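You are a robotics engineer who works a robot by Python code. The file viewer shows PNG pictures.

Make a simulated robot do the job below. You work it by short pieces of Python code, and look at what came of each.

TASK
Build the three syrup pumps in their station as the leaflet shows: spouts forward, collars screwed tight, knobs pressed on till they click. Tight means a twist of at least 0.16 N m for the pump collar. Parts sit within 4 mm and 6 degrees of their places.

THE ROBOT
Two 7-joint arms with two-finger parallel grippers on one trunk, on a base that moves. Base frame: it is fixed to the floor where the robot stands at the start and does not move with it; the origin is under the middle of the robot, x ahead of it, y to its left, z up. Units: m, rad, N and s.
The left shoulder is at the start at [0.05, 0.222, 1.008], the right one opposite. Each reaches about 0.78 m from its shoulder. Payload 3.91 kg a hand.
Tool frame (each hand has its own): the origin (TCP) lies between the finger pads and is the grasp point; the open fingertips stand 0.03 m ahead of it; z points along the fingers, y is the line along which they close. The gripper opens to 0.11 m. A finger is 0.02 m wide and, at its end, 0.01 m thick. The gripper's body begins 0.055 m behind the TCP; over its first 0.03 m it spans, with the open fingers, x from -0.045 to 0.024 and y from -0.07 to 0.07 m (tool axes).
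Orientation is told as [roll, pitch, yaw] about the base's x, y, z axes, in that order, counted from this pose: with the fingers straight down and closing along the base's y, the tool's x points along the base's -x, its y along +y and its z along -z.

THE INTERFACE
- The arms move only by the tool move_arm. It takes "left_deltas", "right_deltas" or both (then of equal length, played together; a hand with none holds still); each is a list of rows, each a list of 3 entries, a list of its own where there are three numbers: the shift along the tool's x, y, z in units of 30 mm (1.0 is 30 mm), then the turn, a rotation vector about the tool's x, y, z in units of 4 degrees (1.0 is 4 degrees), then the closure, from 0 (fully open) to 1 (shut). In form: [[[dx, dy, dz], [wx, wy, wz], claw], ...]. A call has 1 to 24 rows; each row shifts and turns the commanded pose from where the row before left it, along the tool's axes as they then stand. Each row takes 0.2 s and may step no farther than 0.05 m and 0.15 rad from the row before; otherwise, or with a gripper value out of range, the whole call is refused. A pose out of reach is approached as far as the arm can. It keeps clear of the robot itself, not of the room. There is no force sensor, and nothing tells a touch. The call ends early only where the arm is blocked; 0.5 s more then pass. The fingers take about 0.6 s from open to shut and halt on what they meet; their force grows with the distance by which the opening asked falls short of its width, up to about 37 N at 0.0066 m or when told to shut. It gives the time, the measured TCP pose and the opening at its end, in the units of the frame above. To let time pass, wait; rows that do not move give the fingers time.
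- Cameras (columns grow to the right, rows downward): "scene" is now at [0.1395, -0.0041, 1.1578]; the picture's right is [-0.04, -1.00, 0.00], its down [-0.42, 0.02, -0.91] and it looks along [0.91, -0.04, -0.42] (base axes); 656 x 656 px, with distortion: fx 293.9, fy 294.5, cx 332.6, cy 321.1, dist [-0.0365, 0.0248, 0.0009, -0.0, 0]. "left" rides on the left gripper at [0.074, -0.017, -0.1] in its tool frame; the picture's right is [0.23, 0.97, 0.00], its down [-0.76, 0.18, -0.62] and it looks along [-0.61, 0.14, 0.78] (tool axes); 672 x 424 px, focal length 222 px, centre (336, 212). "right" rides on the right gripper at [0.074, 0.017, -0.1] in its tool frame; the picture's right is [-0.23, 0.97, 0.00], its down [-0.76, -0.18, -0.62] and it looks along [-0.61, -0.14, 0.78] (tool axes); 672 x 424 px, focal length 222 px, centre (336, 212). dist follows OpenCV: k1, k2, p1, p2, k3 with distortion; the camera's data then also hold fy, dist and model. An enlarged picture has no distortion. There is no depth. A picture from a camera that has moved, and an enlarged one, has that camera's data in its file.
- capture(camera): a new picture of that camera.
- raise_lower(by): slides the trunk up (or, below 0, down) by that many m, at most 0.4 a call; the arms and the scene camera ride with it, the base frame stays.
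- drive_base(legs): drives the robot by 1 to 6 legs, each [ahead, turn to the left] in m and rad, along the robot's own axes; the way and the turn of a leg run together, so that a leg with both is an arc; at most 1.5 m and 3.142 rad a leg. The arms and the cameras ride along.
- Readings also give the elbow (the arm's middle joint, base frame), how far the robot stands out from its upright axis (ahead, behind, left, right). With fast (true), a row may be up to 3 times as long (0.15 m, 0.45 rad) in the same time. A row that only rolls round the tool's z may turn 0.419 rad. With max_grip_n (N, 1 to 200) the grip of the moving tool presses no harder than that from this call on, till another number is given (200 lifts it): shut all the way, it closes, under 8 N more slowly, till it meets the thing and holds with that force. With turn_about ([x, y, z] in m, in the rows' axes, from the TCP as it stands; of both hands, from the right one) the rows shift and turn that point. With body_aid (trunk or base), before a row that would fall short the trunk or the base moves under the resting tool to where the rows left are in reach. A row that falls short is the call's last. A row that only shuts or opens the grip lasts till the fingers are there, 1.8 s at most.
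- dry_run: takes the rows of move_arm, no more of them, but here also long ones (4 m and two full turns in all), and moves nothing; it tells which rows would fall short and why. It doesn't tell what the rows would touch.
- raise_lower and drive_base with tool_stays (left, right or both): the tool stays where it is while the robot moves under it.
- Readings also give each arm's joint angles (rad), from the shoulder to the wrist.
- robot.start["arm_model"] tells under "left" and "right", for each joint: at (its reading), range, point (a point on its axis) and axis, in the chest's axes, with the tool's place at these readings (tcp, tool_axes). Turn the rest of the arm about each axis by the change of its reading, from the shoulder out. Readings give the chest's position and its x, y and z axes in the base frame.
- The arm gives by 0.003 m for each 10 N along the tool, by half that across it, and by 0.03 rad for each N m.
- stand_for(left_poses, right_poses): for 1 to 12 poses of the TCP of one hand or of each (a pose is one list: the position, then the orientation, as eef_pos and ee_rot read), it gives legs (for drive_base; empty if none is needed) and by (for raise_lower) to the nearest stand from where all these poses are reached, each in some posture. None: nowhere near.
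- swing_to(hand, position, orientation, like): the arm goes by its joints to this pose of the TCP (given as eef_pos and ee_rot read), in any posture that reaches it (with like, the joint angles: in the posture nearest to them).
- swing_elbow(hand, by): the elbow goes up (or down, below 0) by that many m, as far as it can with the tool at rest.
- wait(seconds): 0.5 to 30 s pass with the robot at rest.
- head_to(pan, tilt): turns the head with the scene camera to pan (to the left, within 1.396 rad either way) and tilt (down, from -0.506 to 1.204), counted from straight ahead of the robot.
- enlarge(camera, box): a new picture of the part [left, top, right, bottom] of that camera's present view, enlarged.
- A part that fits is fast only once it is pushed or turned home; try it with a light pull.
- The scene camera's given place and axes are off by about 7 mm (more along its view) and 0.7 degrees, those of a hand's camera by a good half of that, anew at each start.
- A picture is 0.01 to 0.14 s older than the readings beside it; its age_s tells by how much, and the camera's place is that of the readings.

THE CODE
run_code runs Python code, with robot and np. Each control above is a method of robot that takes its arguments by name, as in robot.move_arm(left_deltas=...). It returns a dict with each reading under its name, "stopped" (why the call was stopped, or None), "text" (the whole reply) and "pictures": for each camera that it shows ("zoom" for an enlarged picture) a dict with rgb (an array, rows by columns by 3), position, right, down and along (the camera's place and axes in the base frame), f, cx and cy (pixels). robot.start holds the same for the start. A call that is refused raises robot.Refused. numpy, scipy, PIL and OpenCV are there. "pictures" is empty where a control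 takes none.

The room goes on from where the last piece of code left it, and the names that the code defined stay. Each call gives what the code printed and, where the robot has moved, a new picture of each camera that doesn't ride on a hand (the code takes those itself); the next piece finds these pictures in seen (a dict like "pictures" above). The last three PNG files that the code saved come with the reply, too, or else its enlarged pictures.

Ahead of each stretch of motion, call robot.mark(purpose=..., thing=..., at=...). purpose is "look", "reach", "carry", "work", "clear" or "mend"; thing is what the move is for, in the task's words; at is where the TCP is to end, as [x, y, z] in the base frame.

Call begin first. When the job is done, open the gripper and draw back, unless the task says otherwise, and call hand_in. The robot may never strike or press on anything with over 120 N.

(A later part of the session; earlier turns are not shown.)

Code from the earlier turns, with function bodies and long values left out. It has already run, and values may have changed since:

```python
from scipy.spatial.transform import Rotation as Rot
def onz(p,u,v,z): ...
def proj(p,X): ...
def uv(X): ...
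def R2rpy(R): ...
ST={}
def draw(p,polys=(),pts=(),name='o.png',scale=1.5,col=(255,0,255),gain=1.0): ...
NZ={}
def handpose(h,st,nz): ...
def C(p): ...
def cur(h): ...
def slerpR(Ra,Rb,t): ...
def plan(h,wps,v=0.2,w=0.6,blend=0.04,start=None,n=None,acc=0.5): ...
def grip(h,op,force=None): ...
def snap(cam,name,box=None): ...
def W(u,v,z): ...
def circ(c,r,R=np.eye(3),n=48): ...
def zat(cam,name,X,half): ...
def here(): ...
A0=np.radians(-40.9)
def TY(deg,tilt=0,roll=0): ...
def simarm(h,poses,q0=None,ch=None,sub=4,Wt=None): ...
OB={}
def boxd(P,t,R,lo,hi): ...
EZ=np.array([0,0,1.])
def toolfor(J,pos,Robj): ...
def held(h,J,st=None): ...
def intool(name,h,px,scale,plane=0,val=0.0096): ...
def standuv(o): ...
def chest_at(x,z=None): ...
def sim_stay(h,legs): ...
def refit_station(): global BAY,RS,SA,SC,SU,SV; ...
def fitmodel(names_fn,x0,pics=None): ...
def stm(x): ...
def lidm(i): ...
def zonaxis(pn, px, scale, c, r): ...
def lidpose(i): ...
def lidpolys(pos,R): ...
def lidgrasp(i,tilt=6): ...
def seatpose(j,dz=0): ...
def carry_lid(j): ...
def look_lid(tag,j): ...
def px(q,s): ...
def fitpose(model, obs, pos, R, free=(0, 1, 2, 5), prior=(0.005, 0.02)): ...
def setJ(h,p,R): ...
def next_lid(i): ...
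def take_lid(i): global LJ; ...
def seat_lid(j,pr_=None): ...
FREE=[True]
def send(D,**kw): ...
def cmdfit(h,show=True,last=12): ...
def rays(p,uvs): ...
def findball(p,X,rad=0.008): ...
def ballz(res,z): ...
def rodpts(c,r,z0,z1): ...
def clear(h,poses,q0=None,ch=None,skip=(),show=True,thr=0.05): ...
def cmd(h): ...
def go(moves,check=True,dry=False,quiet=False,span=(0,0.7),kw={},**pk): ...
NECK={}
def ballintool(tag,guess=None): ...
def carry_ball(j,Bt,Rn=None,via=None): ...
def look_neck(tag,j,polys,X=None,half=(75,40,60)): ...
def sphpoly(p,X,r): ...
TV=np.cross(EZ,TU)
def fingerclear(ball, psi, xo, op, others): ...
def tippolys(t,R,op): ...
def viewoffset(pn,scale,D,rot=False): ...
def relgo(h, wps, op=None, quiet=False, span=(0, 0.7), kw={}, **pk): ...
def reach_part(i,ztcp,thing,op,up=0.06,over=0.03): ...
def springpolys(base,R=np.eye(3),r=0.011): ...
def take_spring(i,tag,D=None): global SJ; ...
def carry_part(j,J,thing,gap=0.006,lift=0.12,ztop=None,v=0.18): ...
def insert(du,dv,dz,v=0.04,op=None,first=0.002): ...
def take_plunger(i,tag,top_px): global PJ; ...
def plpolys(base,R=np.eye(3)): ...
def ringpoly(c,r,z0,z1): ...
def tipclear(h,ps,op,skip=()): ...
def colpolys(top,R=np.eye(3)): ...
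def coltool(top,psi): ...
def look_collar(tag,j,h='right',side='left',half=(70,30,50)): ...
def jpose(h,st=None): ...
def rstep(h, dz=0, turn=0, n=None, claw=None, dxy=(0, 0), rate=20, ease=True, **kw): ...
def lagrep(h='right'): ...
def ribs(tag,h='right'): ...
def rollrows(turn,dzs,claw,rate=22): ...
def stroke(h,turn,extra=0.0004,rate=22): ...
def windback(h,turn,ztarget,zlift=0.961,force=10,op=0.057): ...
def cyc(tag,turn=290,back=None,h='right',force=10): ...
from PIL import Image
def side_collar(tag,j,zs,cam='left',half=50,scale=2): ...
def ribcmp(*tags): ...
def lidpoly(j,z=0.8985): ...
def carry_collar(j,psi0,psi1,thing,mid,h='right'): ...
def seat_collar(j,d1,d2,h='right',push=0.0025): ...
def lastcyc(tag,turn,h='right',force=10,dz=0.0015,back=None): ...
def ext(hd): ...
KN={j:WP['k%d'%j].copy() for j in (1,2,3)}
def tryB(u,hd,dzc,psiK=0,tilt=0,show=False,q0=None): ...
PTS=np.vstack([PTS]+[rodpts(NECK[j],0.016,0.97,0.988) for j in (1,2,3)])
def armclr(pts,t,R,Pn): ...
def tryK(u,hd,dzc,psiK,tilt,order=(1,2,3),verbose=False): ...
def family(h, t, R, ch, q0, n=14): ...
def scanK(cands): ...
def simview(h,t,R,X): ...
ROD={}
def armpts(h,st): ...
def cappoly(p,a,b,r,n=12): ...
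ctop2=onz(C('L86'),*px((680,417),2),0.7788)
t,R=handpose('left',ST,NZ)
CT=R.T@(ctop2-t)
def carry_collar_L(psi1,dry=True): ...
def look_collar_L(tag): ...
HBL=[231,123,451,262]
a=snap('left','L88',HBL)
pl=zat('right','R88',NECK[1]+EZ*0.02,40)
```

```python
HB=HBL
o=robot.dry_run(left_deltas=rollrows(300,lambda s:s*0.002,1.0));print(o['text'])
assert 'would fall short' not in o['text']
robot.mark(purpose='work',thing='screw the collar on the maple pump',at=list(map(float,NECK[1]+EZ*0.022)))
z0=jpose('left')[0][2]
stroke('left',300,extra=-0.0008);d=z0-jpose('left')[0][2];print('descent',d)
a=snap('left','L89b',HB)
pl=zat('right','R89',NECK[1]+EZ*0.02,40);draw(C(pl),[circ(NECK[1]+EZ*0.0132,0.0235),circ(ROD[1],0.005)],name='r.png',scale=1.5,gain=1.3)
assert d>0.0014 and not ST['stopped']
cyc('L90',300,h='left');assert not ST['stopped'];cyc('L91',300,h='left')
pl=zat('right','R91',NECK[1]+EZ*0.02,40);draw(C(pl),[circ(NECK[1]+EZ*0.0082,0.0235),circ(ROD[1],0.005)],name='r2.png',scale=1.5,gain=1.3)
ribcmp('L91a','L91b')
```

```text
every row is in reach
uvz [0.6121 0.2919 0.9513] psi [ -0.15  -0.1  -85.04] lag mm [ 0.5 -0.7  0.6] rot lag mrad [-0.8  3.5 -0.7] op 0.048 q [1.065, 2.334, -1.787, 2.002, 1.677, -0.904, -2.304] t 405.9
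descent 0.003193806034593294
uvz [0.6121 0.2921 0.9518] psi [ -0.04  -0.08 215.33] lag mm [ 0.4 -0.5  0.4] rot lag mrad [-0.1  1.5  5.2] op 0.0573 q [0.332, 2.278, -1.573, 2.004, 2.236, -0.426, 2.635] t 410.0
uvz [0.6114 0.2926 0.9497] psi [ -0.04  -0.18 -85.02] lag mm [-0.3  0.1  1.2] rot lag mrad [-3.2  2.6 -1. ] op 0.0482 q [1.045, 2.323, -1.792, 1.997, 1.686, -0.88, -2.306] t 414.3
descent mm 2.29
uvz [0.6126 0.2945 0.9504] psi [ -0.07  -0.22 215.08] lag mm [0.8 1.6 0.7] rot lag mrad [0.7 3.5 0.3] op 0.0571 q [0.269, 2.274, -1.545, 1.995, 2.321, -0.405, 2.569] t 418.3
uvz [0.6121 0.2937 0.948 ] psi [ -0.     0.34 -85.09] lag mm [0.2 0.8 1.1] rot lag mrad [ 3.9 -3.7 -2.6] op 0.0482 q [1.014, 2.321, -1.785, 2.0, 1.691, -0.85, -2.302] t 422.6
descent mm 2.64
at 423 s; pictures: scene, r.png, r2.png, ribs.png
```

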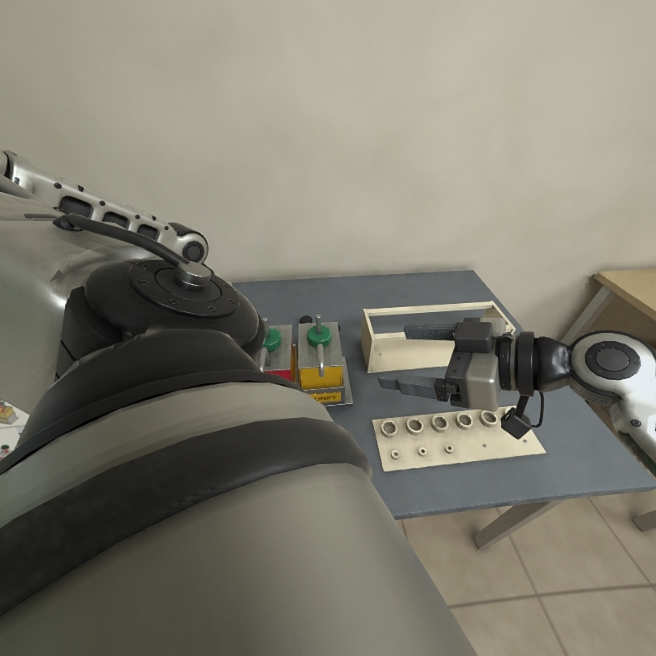

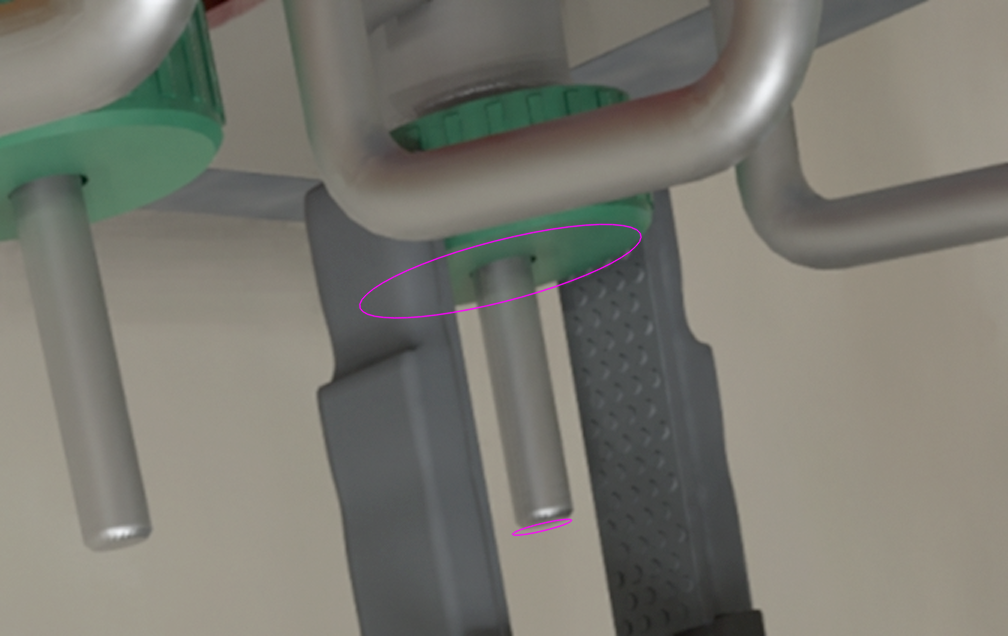

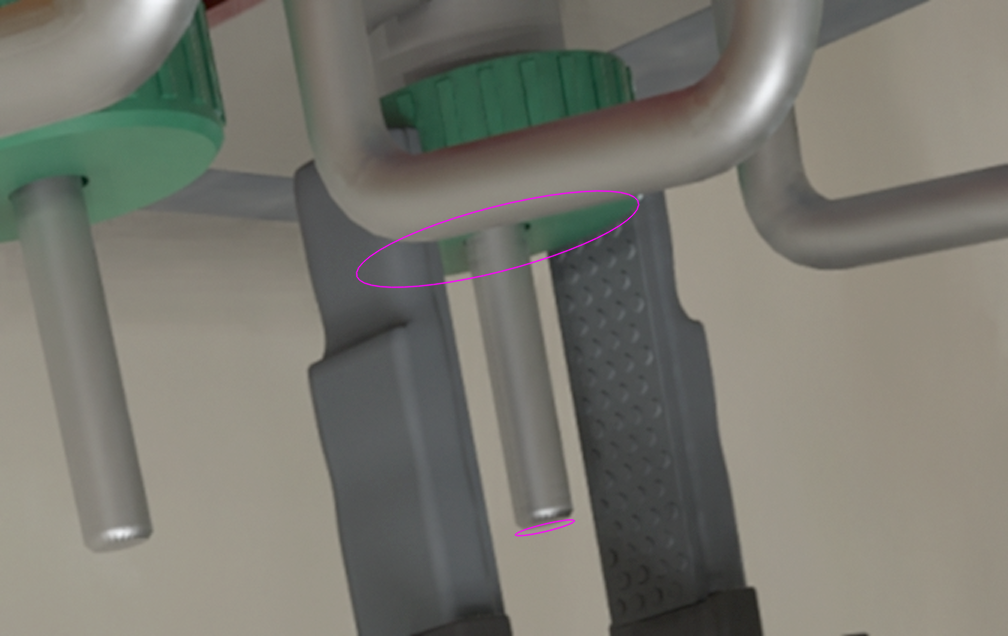

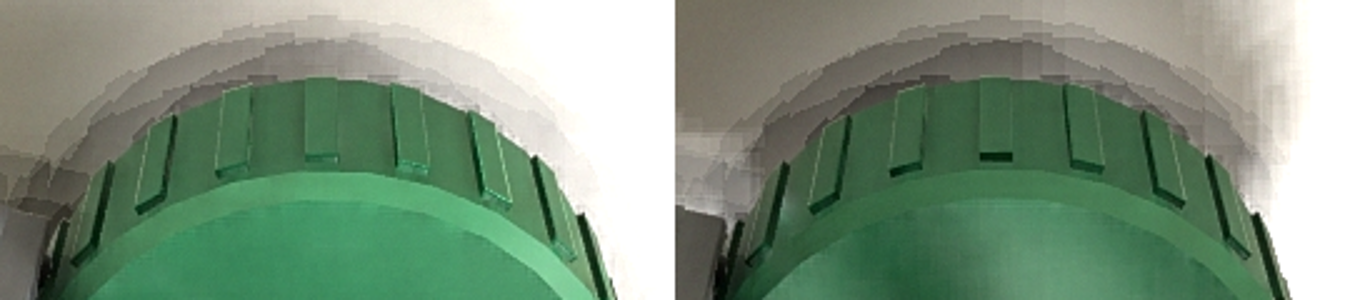

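```python
h='left';z=jpose(h)[0][2]-0.003
windback(h,230,z,force=10)
a=snap(h,'L92a',HB);lagrep(h)
send({h:rollrows(240,lambda s:min(1,s*1.3)*0.0015,1.0,20)});lagrep(h)
b=snap(h,'L92b',HB)
pl=zat('right','R92',NECK[1]+EZ*0.02,40);draw(C(pl),[circ(NECK[1]+EZ*0.0068,0.0235),circ(ROD[1],0.005)],name='r2.png',scale=1.5,gain=1.3)
ribcmp('L92a','L92b')
p=snap('left','L92');draw(C(p),[lidpoly(1),lidpoly(2)],name='l.png',scale=2,gain=1.3)
```

```text
uvz [0.6111 0.2921 0.9439] psi [  0.37   0.1  145.06] lag mm [-0.6 -0.7 -0.9] rot lag mrad [-3.8  5.1  0.2] op 0.0573 q [0.49, 2.257, -1.632, 1.99, 2.051, -0.51, 1.543] t 426.2
uvz [0.6109 0.292  0.9442] psi [  0.07  -0.18 145.1 ] lag mm [-0.8 -0.7 -0.6] rot lag mrad [2.1 1.  0.9] op 0.0494 q [0.485, 2.26, -1.632, 1.995, 2.042, -0.499, 1.552] t 427.2
uvz [0.6121 0.2928 0.9422] psi [ -0.09  -0.12 -94.28] lag mm [ 0.3  0.  -1.1] rot lag mrad [-1.1  1.8 11.8] op 0.0493 q [0.997, 2.302, -1.792, 1.99, 1.702, -0.831, -2.464] t 430.2
at 430 s; pictures: scene, r2.png, ribs.png, l.png
```

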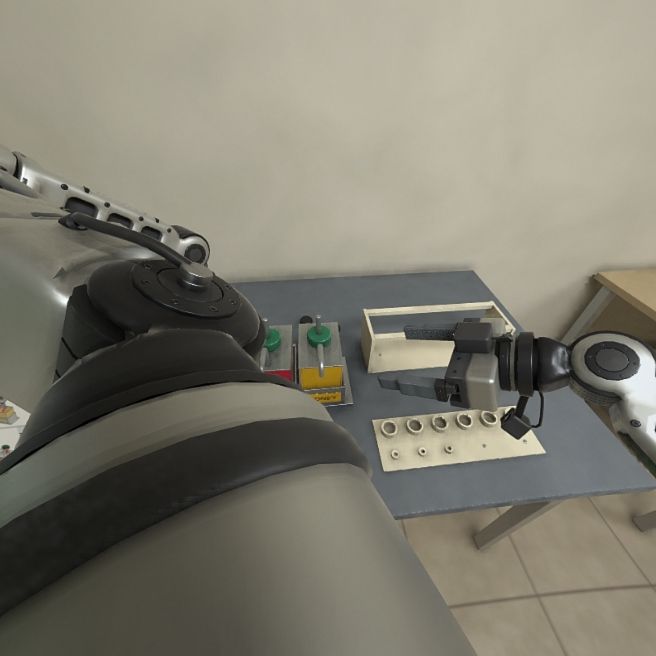

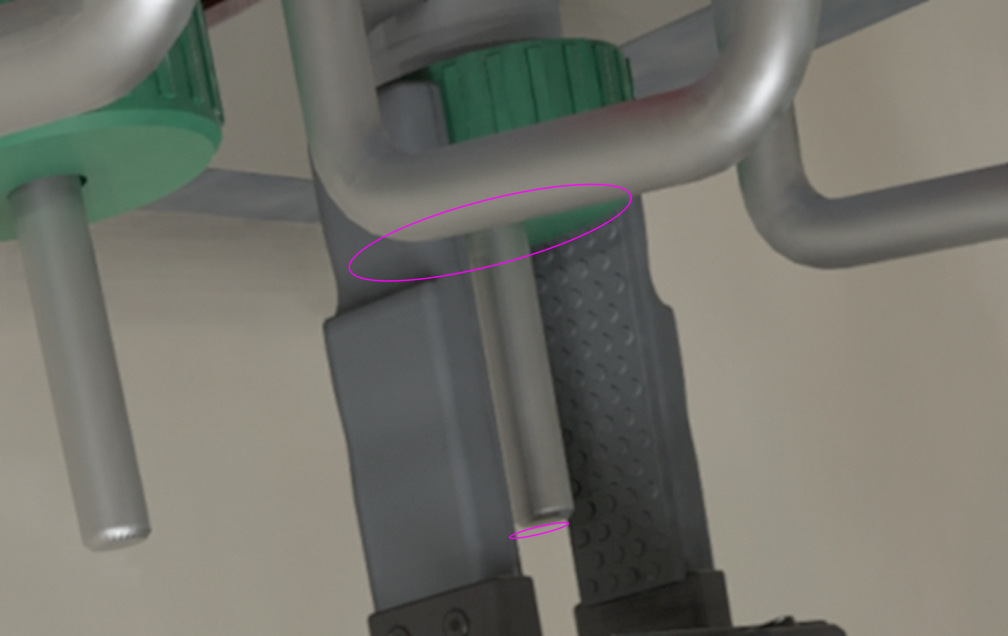

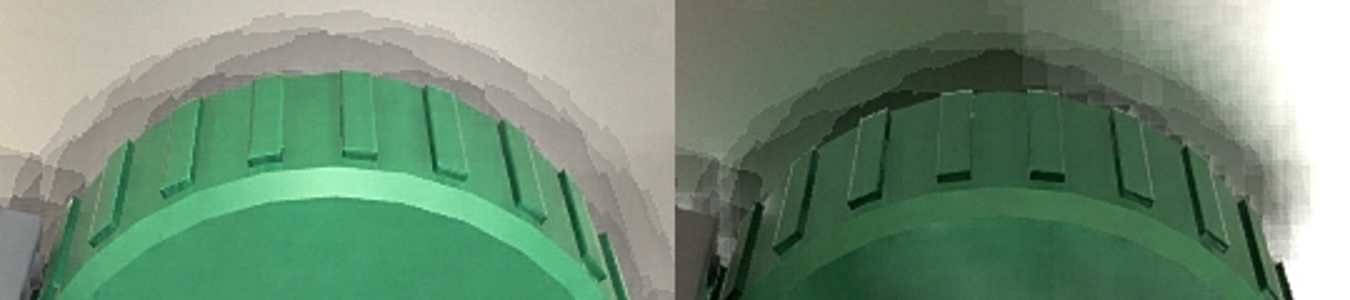

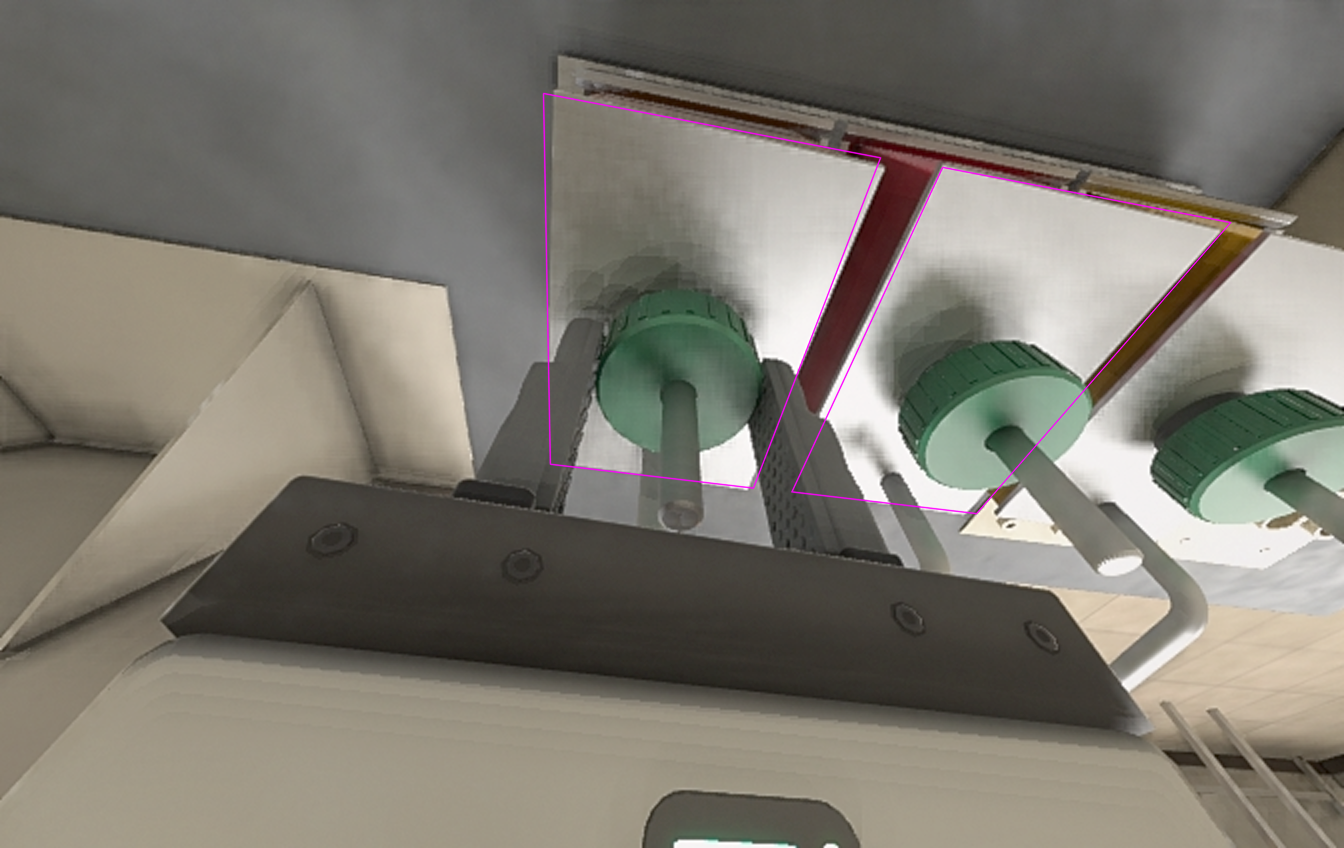

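```python
h='left';q0=np.array(ST[h+'_joint angles']);R0m=jpose(h)[1]
t0,R0_=cmd(h)
robot.mark(purpose='clear',thing='collar of the maple pump',at=list(map(float,t0+EZ*0.08)))
FREE[0]=True
grip(h,0.056);lagrep(h)
print('spring-forward mrad',(Rot.from_matrix(jpose(h)[1]@R0m.T).as_rotvec()*1000).round(1),np.array(ST[h+'_joint angles'])-q0)
OB['col1']=rodpts(NECK[1],0.025,0.91,0.93)
RK=TY(5)
def knobsim(dz1,dz2):
    q=np.array(ST['left_joint angles']);st=cmd('left');x=here()
    for j in (1,2,3):
        ch=chest_at(x,1.2306+(dz1 if j==1 else dz2))
        gk=KN[j].copy();gk[2]=0.80
        q=simarm('left',[st,st],q,ch)[-1][0]
        wps=[(st[0]*[1,1,0]+EZ*1.03,None),(gk*[1,1,0]+EZ*0.96,RK),(gk,RK)]
        ps=plan('left',wps,blend=0.035,start=st,w=0.7);print('k',j,end=' ');q=clear('left',ps,q0=q,ch=ch);st=ps[-1]
        wps=[(gk*[1,1,0]+EZ*0.96,RK),(ROD[j]+EZ*0.075+TV*0.05,RK),(ROD[j]+EZ*0.075,RK),(ROD[j]+EZ*0.01,RK)]
        ps=plan('left',wps,blend=0.025,start=st,w=0.7);print('r',j,end=' ');q=clear('left',ps,q0=q,ch=ch,skip=['rod%d'%j]);st=ps[-1]
knobsim(0,-0.04);print();knobsim(-0.04,-0.04)
def knobpolys(top,R=np.eye(3)):
    z=R[:,2];return [circ(top,0.0135,R),circ(top-z*0.0025,0.016,R),circ(top-z*0.012,0.016,R),circ(top-z*0.024,0.010,R)]
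kt=KN[1].copy();kt[2]=0.784
draw(C('L83'),knobpolys(kt),name='l.png',scale=2,gain=2)
```

```text
left opening 0.0566
uvz [0.6119 0.2928 0.9422] psi [ -0.14  -0.07 -94.77] lag mm [ 0.1  0.  -1. ] rot lag mrad [0.2 1.6 2.8] op 0.0566 q [0.997, 2.302, -1.792, 1.99, 1.7, -0.831, -2.473] t 430.8
spring-forward mrad [ 1.4  0.  -8.7] [ 0.     0.     0.     0.    -0.002  0.    -0.009]
k 1 left N 22 maxerr 0.0 q [ 0.58  1.36 -1.59  0.63  2.38 -0.89 -1.35] margin [1.73 0.14 0.8  0.49 0.48 0.9  0.46] elbow [0.644 0.249 1.161] {'pumps': (0.048, 'body', 1), 'rod1': (0.029, 'body', 1), 'rod2': (0.043, 'body', 1)}
r 1 left N 14 maxerr 0.0 q [ 0.83  2.38 -1.63  2.02  1.87 -0.83 -0.81] margin [1.75 0.09 0.93 0.48 0.51 0.89 1.68] elbow [0.492 0.111 1.365] {}
k 2 left N 15 maxerr 0.0 q [ 0.63  1.14 -0.78  0.56  1.47 -1.23 -1.03] margin [1.74 0.05 1.05 0.47 0.84 0.53 1.97] elbow [0.696 0.248 1.089] {'rod2': (0.036, 'fore', 15)}
r 2 left N 14 maxerr 0.0 q [ 0.73  2.25 -1.25  2.1   1.85 -1.01 -0.47] margin [1.74 0.24 1.32 0.41 0.88 0.51 1.99] elbow [0.518 0.146 1.323] {}
k 3 left N 14 maxerr 0.0 q [ 0.61  1.09 -0.71  0.81  1.31 -1.28 -0.75] margin [1.72 0.26 1.33 0.41 0.94 0.45 2.25] elbow [0.704 0.244 1.078] {'station': (0.036, 'body', 14), 'rack': (0.029, 'body', 12), 'pumps': (0.03, 'body', 12), 'rod2': (0.032, 'fore', 14), 'rod3': (0.036, 'fore', 14)}
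r 3 left N 13 maxerr 0.0 q [ 0.64  1.94 -0.92  2.04  1.73 -1.22 -0.14] margin [1.76 0.59 1.64 0.47 1.02 0.41 2.27] elbow [0.562 0.21  1.272] {'station': (0.042, 'body', 1), 'rack': (0.029, 'body', 1), 'pumps': (0.03, 'body', 1), 'rod2': (0.036, 'fore', 1)}

k 1 left N 22 maxerr 0.0 q [ 0.53  1.5  -1.42  0.82  2.23 -0.91 -1.24] margin [1.68 0.08 0.92 0.48 0.63 0.85 0.42] elbow [0.621 0.248 1.156] {'pumps': (0.048, 'body', 1), 'rod1': (0.029, 'body', 1), 'rod2': (0.043, 'body', 1)}
r 1 left N 14 maxerr 0.0 q [ 0.76  2.46 -1.52  2.04  1.99 -0.89 -0.88] margin [1.69 0.01 1.04 0.47 0.65 0.84 1.78] elbow [0.498 0.093 1.35 ] {}
k 2 left N 15 maxerr 0.0 q [ 0.6   1.12 -0.67  0.56  1.39 -1.25 -1.04] margin [1.64 0.04 1.06 0.47 0.8  0.51 1.97] elbow [0.696 0.246 1.084] {'rod2': (0.032, 'fore', 15)}
r 2 left N 14 maxerr 0.0 q [ 0.64  2.27 -1.22  2.1   1.89 -0.95 -0.49] margin [1.62 0.21 1.35 0.41 0.83 0.49 1.99] elbow [0.529 0.147 1.337] {}
k 3 left N 14 maxerr 0.0 q [ 0.56  1.06 -0.57  0.81  1.22 -1.32 -0.76] margin [1.56 0.24 1.36 0.41 0.89 0.4  2.24] elbow [0.704 0.24  1.068] {'station': (0.036, 'body', 14), 'rack': (0.029, 'body', 12), 'pumps': (0.03, 'body', 12), 'rod2': (0.025, 'fore', 14), 'rod3': (0.031, 'fore', 14)}
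r 3 left N 13 maxerr 0.0 q [ 0.51  1.98 -0.85  2.04  1.77 -1.16 -0.16] margin [1.58 0.53 1.72 0.47 0.97 0.38 2.25] elbow [0.569 0.208 1.288] {'station': (0.042, 'body', 1), 'rack': (0.029, 'body', 1), 'pumps': (0.03, 'body', 1), 'rod2': (0.029, 'fore', 1)}
at 431 s; pictures: scene, l.png
```

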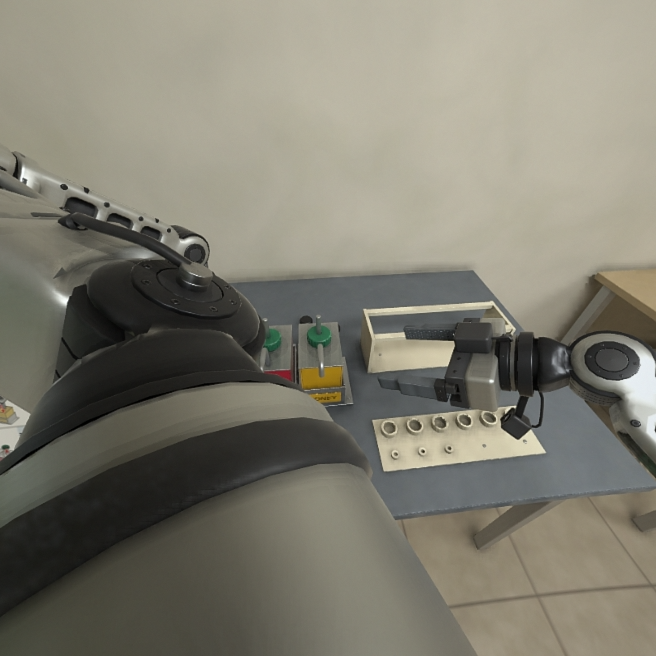

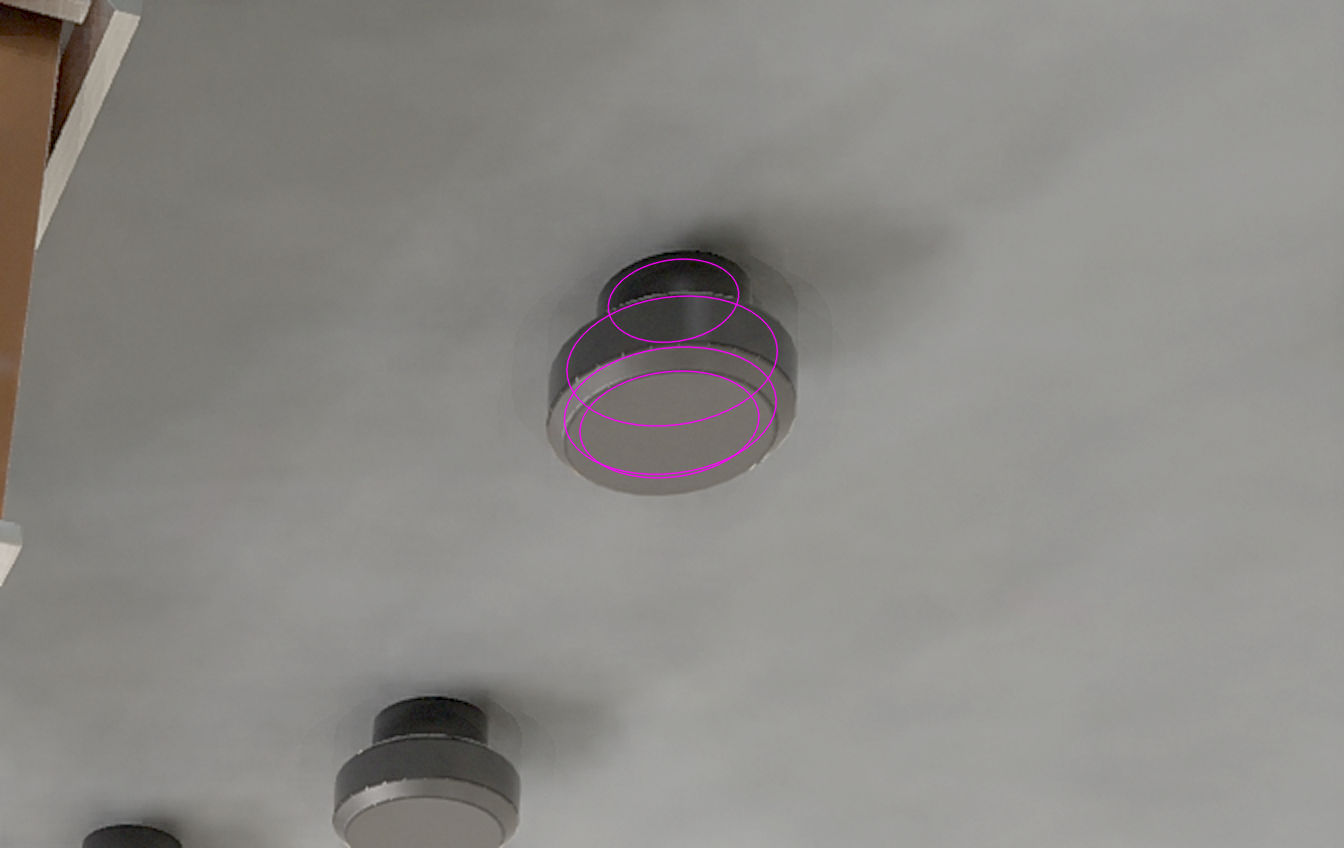

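```python
KTOP=0.7855
def knobpolys(top,R=np.eye(3)):
    z=R[:,2];return [circ(top,0.016,R),circ(top-z*0.003,0.0188,R),circ(top-z*0.012,0.0188,R),circ(top-z*0.0255,0.0115,R)]
def reach_knob(j,thing,tag,zup=1.03,op=0.056,kw={}):
    h='left';t0,R0_=cmd(h);gk=KN[j].copy();gk[2]=0.80
    robot.mark(purpose='reach',thing=thing,at=gk.tolist())
    wps=[(t0*[1,1,0]+EZ*zup,None),((gk*0.65+t0*0.35)*[1,1,0]+EZ*(zup-0.01),slerpR(R0_,RK,0.6)),(gk*[1,1,0]+EZ*0.93,RK),(gk+EZ*0.035,RK)]
    ps=plan(h,wps,blend=0.025,start=(t0,R0_),w=0.7);q=clear(h,plan(h,wps+[(gk,RK)],blend=0.025,start=(t0,R0_),w=0.7))
    tc=tipclear(h,ps[3:],op,skip=['col1','col2','col3']);print('tips',tc);assert tc[0]>0.004
    r=go({h:(wps,op)},blend=0.025,w=0.7,kw=kw)
    if r is None: return
    kt=KN[j].copy();kt[2]=KTOP
    p=zat(h,tag,kt,100);draw(C(p),knobpolys(kt),name='l.png',scale=2,gain=1.6)
    pts=armpts(h,ST);print('arm clearance',armclr(pts,*cur(h),PTS));clear(h,plan(h,[(gk,RK)],v=0.06))
reach_knob(1,'black knob for the maple pump','L93')
pl=zat('right','R93',NECK[1]+EZ*0.02,40);draw(C(pl),[circ(NECK[1]+EZ*0.0068,0.0235),circ(ROD[1],0.005),circ(ROD[2],0.005)],name='r2.png',scale=1.5,gain=1.3)
```

```text
left N 21 maxerr 0.0 q [ 0.56  1.38 -1.56  0.68  2.36 -0.87 -1.33] margin [1.71 0.12 0.8  0.47 0.5  0.9  0.46] elbow [0.64  0.252 1.165] {'pumps': (0.048, 'body', 1), 'rod1': (0.029, 'body', 1), 'rod2': (0.043, 'body', 1)}
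tips (0.023, 'rod1', 0)
left uvz [0.6612 0.4829 0.8355] rpy [-0.07 -0.12  5.21] op 0.0566 elbow [0.625 0.255 1.196] q [0.641, 1.497, -1.574, 0.82, 2.276, -0.895, -1.255] t 435.2
arm clearance 0.08744112521795928
left N 6 maxerr 0.0 q [ 0.58  1.39 -1.59  0.69  2.36 -0.86 -1.32] margin [1.73 1.07 0.98 0.66 0.5  1.12 1.68] elbow [0.639 0.253 1.167] {}
at 435 s; pictures: scene, l.png, r2.png
```

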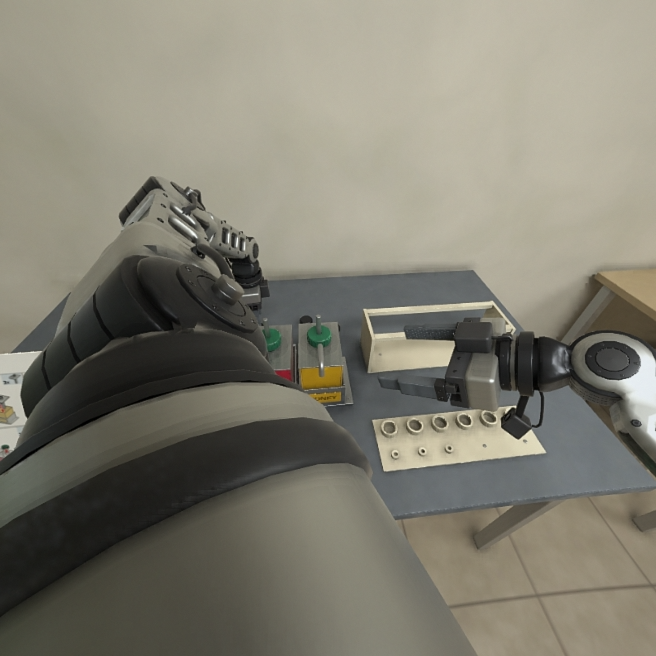

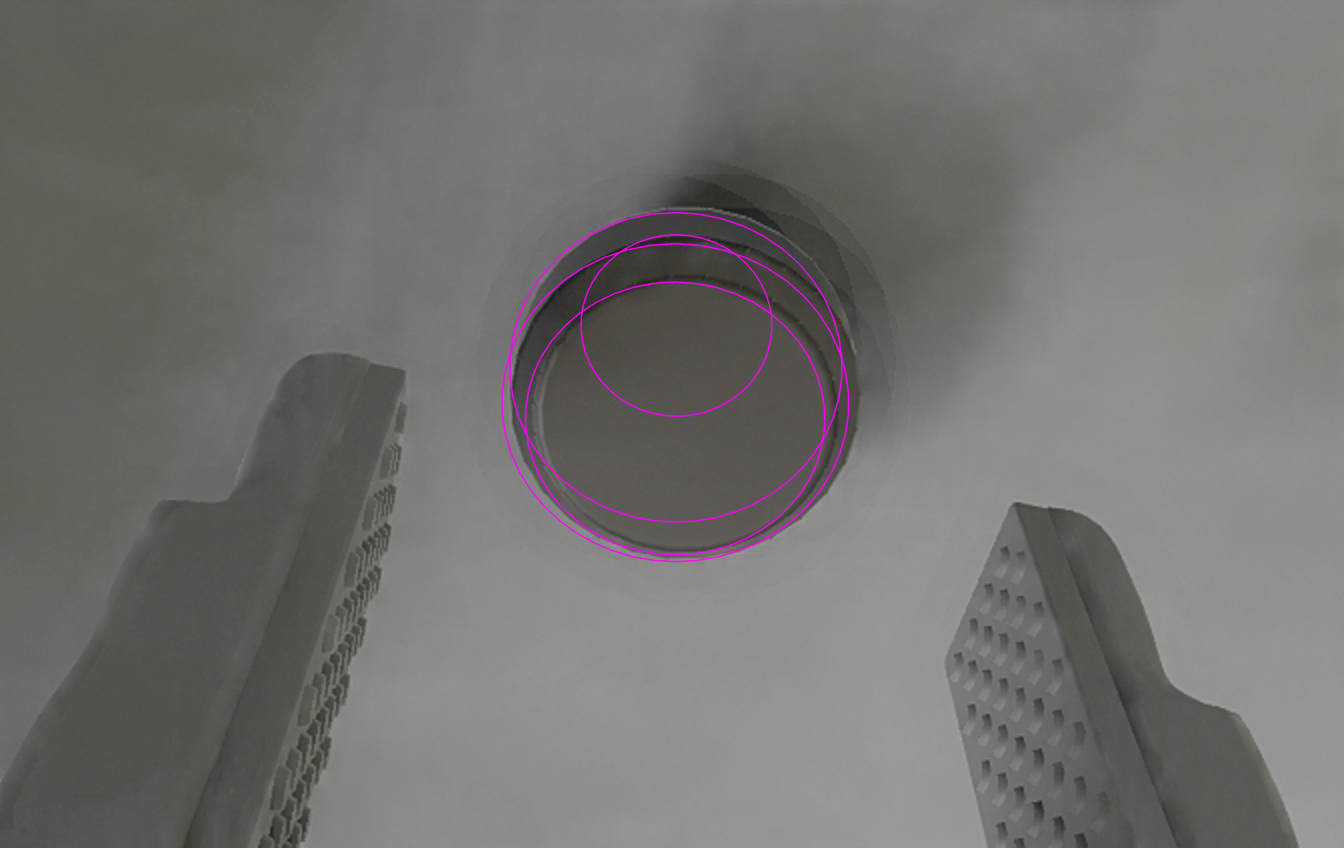

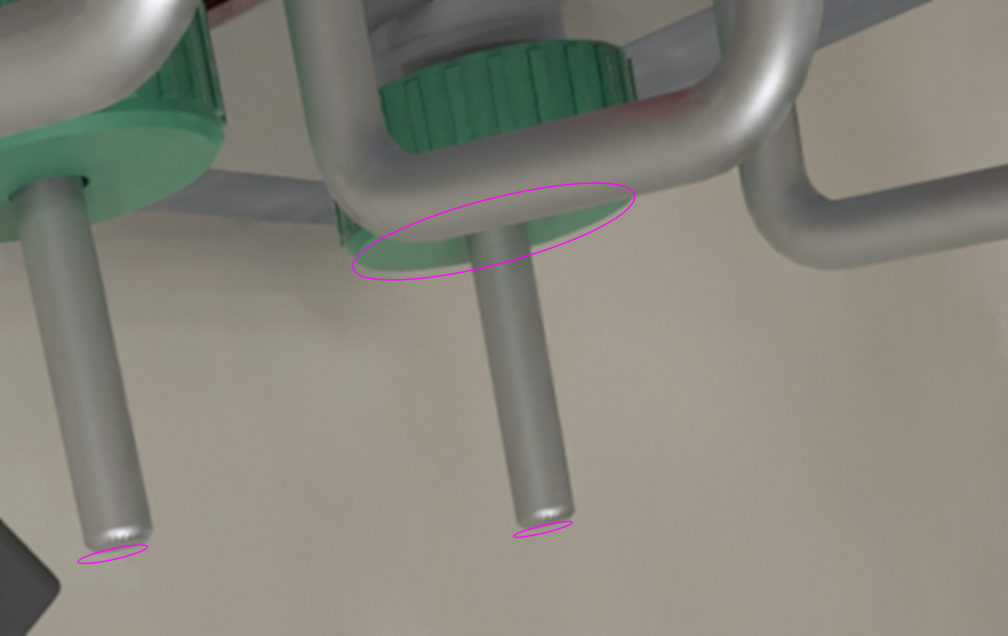

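```python
def take_knob(j,tag,off):
    global KT
    h='left';kt=KN[j].copy();kt[2]=KTOP
    q=proj(C(tag),kt)[0]+np.array(off)/2
    top=onz(C(tag),*q,KTOP);print('knob top',uv(top))
    tg=top.copy();tg[2]=0.80
    relgo(h,[(tg+EZ*0.02,RK),(tg,RK)],op=0.048,v=0.05,blend=0.004)
    grip(h,0,force=200)
    p=zat(h,tag+'g',top,100);t,R=handpose(h,ST,NZ)
    KT=R.T@(top-t);print('knob in tool',KT,'hand',uv(t),np.degrees(R2rpy(R)-[0,0,A0]));KT[1]=0
    global KR;KR=R.T
    draw(C(p),knobpolys(t+R@KT),name='l.png',scale=2,gain=1.6)
take_knob(1,'L93',(10,-5))
```

```text
knob top [0.6612 0.4815 0.7855]
left uvz [0.6609 0.4797 0.7994] rpy [-0.16 -0.19  4.64] op 0.0475 lag [-0.4 -0.  -0.3] q [0.56, 1.382, -1.574, 0.684, 2.377, -0.866, -1.342] t 436.8
left opening 0.0365
knob in tool [-0.      0.0021  0.0133] hand [0.6614 0.4794 0.7988] [-0.0839  0.094   4.9502]
at 438 s; pictures: scene, l.png
```

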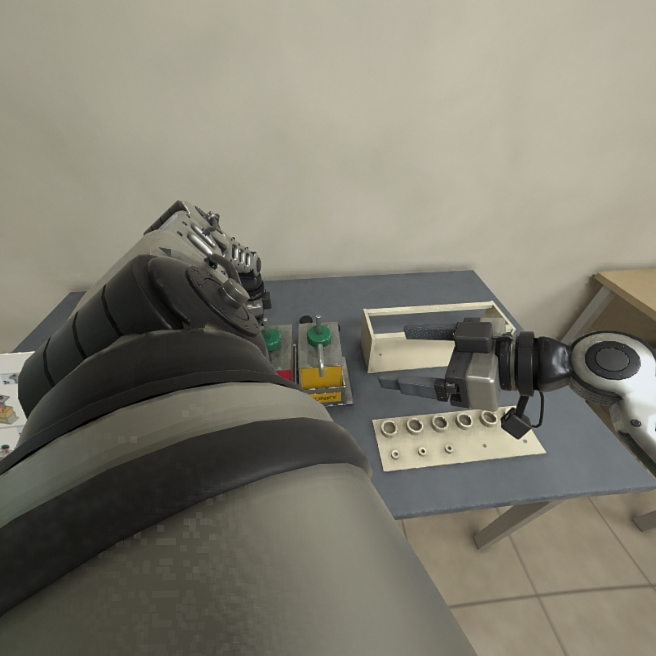

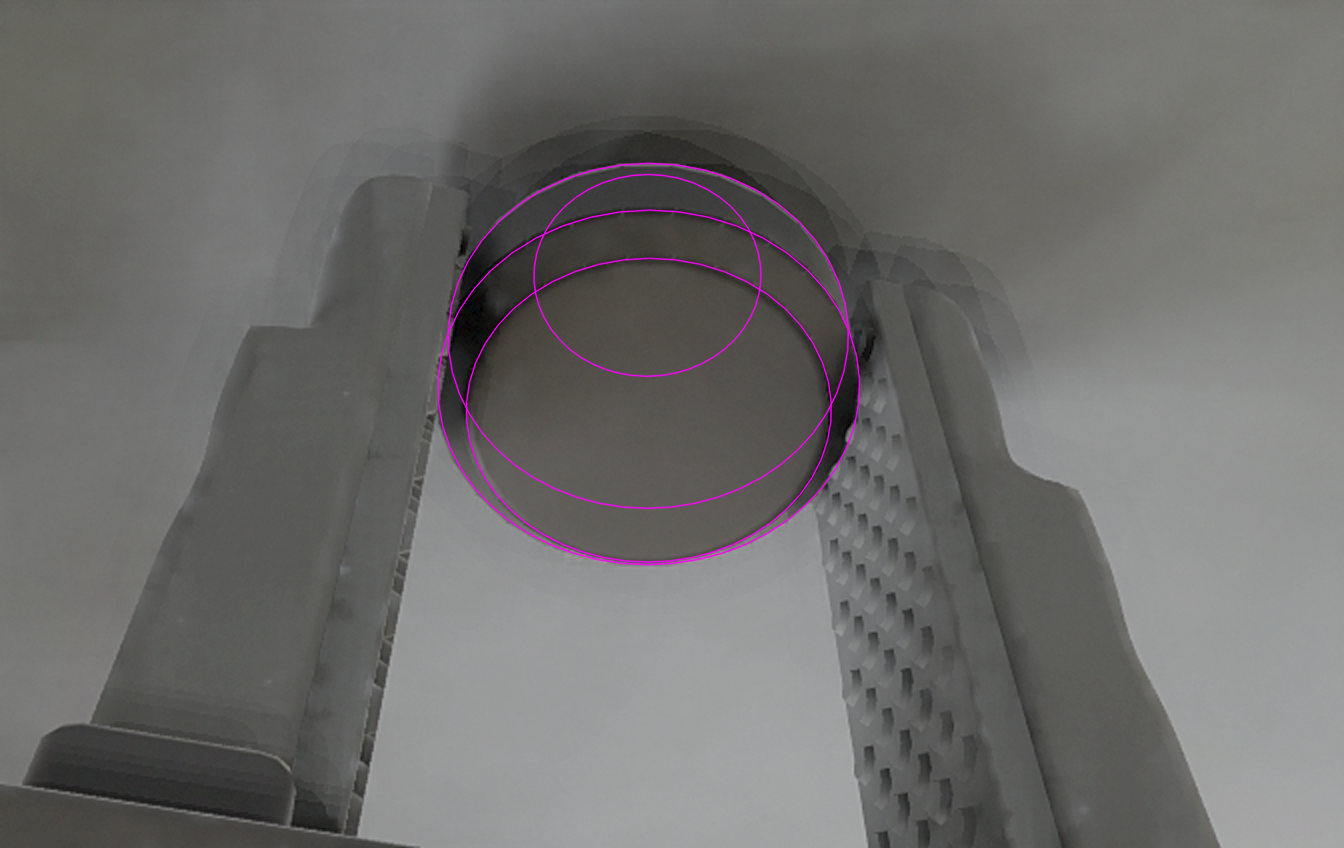

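```python
def carry_knob(j,thing,gap=0.004,kw={}):
    h='left';t0,R0_=cmd(h);tb=ROD[j]+EZ*(gap+0.0255)-RK@KT
    robot.mark(purpose='carry',thing=thing,at=(tb-EZ*0.015).tolist())
    wps=[(t0+EZ*0.12,RK),((t0*0.5+tb*0.5)*[1,1,0]+EZ*1.03,RK),(tb*[1,1,0]+EZ*1.04,RK),(tb,RK)]
    ps_=plan(h,wps,blend=0.02,start=(t0,R0_),v=0.18);clear(h,ps_)
    low=min([(round(float(boxd(Pn,t,R,[-0.019,-0.03,0.0],[0.019,0.03,0.04])),4),n,i) for i,(t,R) in enumerate(ps_[:-2]) for n,Pn in OB.items()]);print('part clearance',low)
    assert low[0]>0.008
    return go({h:(wps,None)},blend=0.02,v=0.18,kw=kw)
def look_knob(tag,j,scene=False):
    snap('left','tmp'+tag);t,R=handpose('left',ST,NZ);top=t+R@KT;Rr=R@KR;bot=top-Rr[:,2]*0.0255
    print('stem bottom',uv(bot),'d',((uv(bot)-uv(ROD[j]))*1000).round(1),'psi',np.degrees(R2rpy(R)-[0,0,A0]).round(2))
    ct=np.array([ROD[j][0],ROD[j][1],0.929])
    po=knobpolys(top,Rr)+[circ(ROD[j],0.005),circ(ct,0.005),circ(ct,0.0235)]
    pr=zat('left','L'+tag,ROD[j]-EZ*0.012,60);draw(C(pr),po,name='l.png',scale=1.5,gain=1.3)
    pl=zat('right','R'+tag,ROD[j],56);p=C(pl);draw(p,po,name='r.png',scale=3,gain=1.3);crop('r.png',proj(p,ROD[j])[0]*3,420,330)
    if scene:
        ps=zat('scene','S'+tag,ROD[j],30);draw(C(ps),po,name='z1.png',scale=1.3,gain=1.3)
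def crop(name,c,w,hh):
    im=Image.open(name);im.crop((int(c[0]-w),int(c[1]-hh),int(c[0]+w),int(c[1]+hh))).save(name)
carry_knob(1,'black knob for the maple pump')
look_knob('94',1)
```

```text
left N 14 maxerr 0.0 q [ 0.77  2.46 -1.54  2.05  1.97 -0.87 -0.87] margin [1.73 0.08 0.99 0.46 0.52 0.96 1.7 ] elbow [0.497 0.097 1.387] {}
part clearance (0.019, 'rod1', 11)
left uvz [0.6131 0.2926 1.019 ] rpy [-0.07 -0.02  5.  ] op 0.0365 elbow [0.49  0.096 1.379] q [0.815, 2.459, -1.553, 2.049, 1.936, -0.906, -0.857] t 441.1
stem bottom [0.613  0.2923 0.9798] d [ 0.8 -0.   4.3] psi [-0.09  0.01  5.  ]
at 441 s; pictures: scene, l.png, r.png
```

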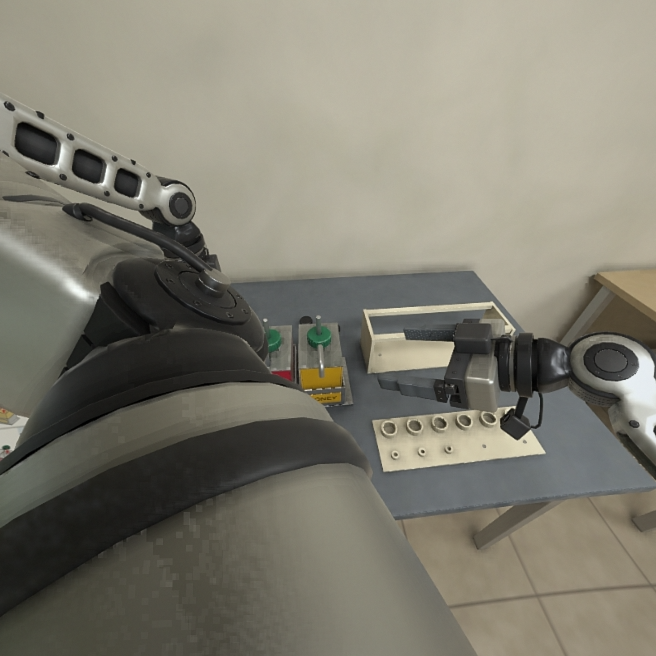

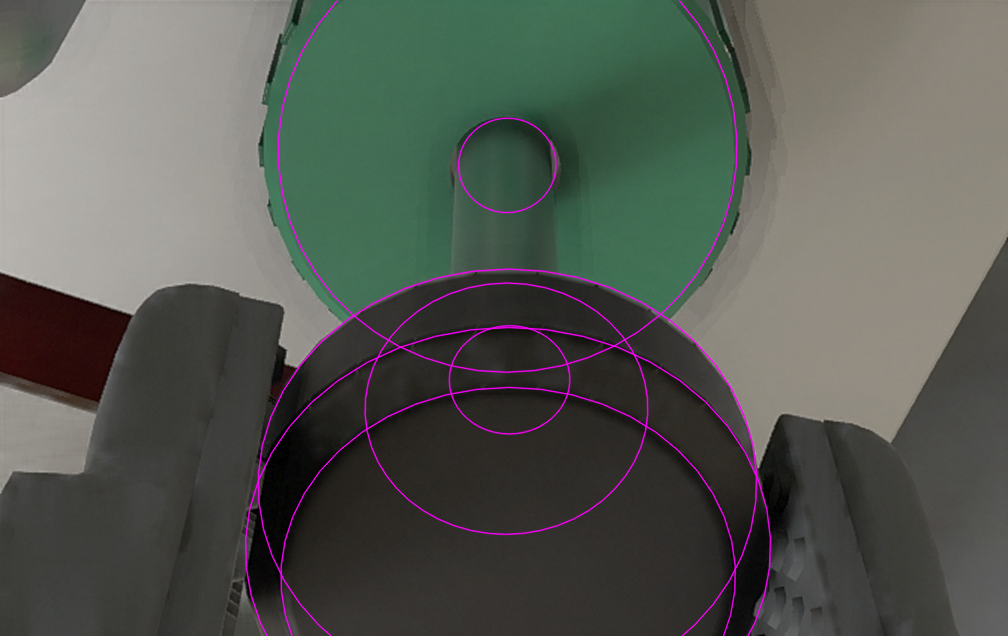

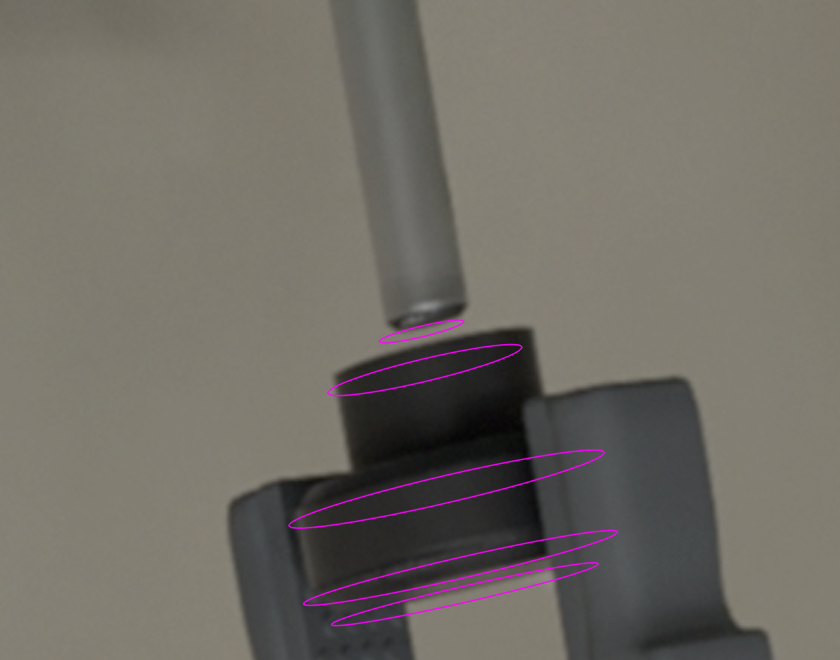

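```python
h='left';FREE[0]=False
robot.mark(purpose='work',thing='press the knob on the maple pump',at=list(map(float,ROD[1]+EZ*0.0)))
z_start=jpose(h)[0][2];zc0=cmd(h)[0][2];PROF=[]
def pstep(dz,n,tag=None):
    rstep(h,dz,n=n);t=jpose(h)[0];zc=cmd(h)[0][2];PROF.append((zc,t[2]))
    print('cmd %.4f  z %.4f  lag %.1f  stem bottom %.4f op %.4f'%(zc,t[2],(t[2]-zc)*1000,t[2]-KT[2]-0.0255,ST[h+'_opening']),uv(t)[:2])
    return t[2]-zc
lag=pstep(0.018,5)
a=snap('left','L95a',HB)
while lag<0.003 and len(PROF)<5: lag=pstep(0.008,3)
b=snap('left','L95b',HB)
pl=zat('right','R95',ROD[1]-EZ*0.015,56);p=C(pl);draw(p,[],name='r.png',scale=3,gain=1.3);crop('r.png',proj(p,ROD[1]-EZ*0.015)[0]*3,420,400)
Image.fromarray(np.hstack([a['rgb'],b['rgb']])).save('l.png')
```

```text
cmd 1.0003  z 1.0034  lag 3.1  stem bottom 0.9647 op 0.0365 [0.6127 0.2922]
at 442 s; pictures: scene, r.png, l.png
```

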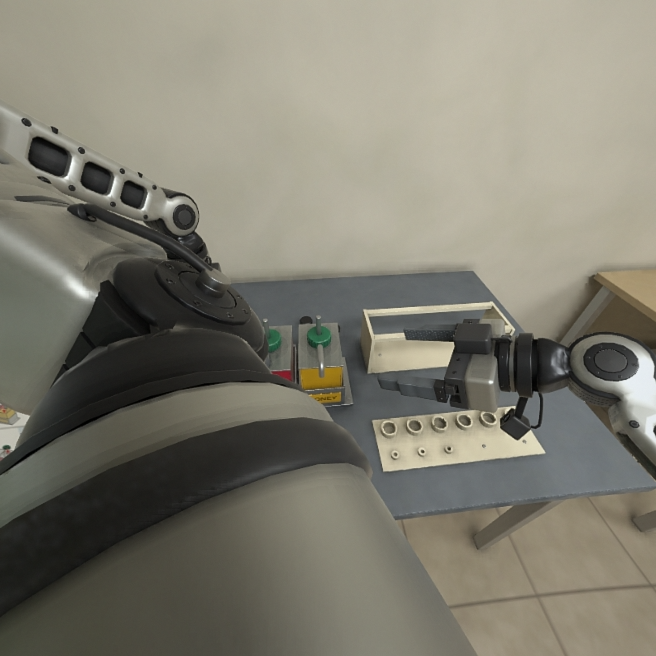

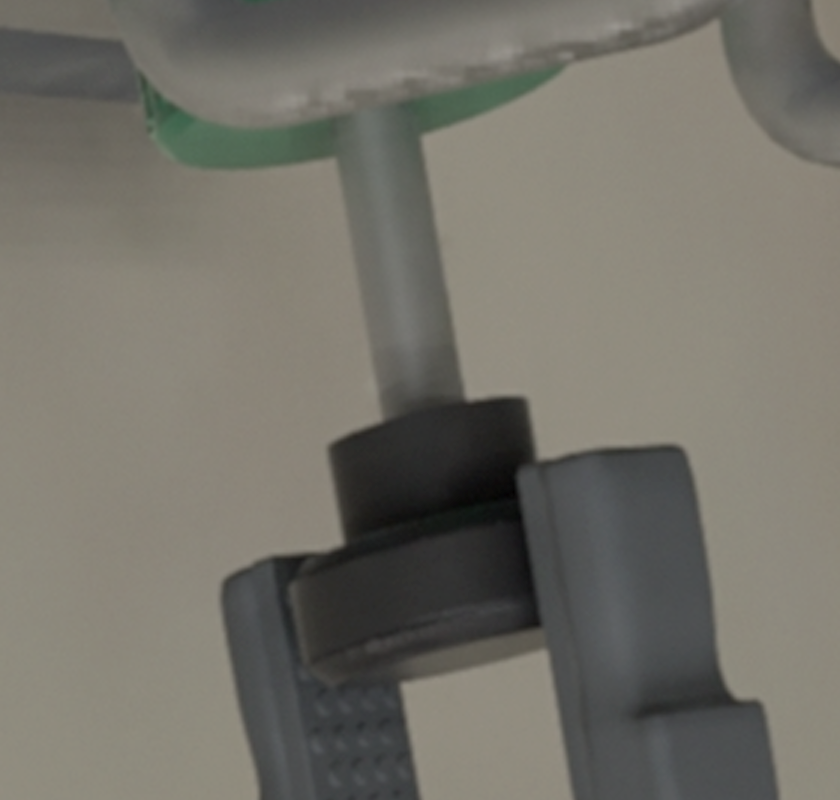

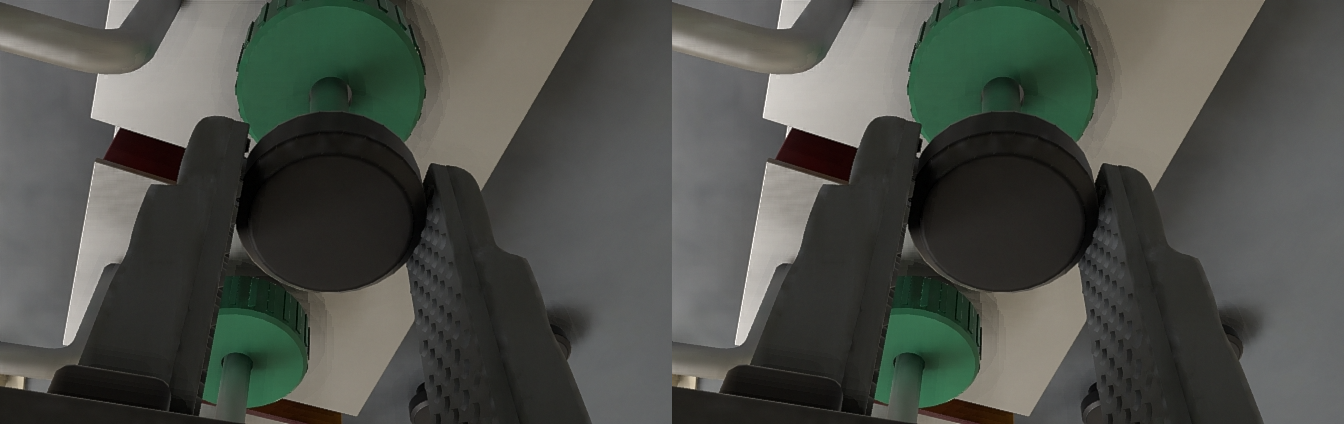

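```python
n=0
while lag<0.009 and n<12:
    lag=pstep(0.003,1);n+=1
b=snap('left','L96',HB)
pl=zat('right','R96',ROD[1]-EZ*0.015,56);p=C(pl);draw(p,[],name='r.png',scale=3,gain=1.3);crop('r.png',proj(p,ROD[1]-EZ*0.015)[0]*3,420,400)
Image.fromarray(np.hstack([a['rgb'],b['rgb']])).save('l.png')
```

```text
cmd 0.9973  z 1.0028  lag 5.5  stem bottom 0.9640 op 0.0365 [0.6121 0.2919]
cmd 0.9943  z 1.0024  lag 8.1  stem bottom 0.9636 op 0.0365 [0.612  0.2915]
cmd 0.9913  z 1.0034  lag 12.1  stem bottom 0.9647 op 0.0365 [0.6123 0.2917]
at 444 s; pictures: scene, r.png, l.png
```

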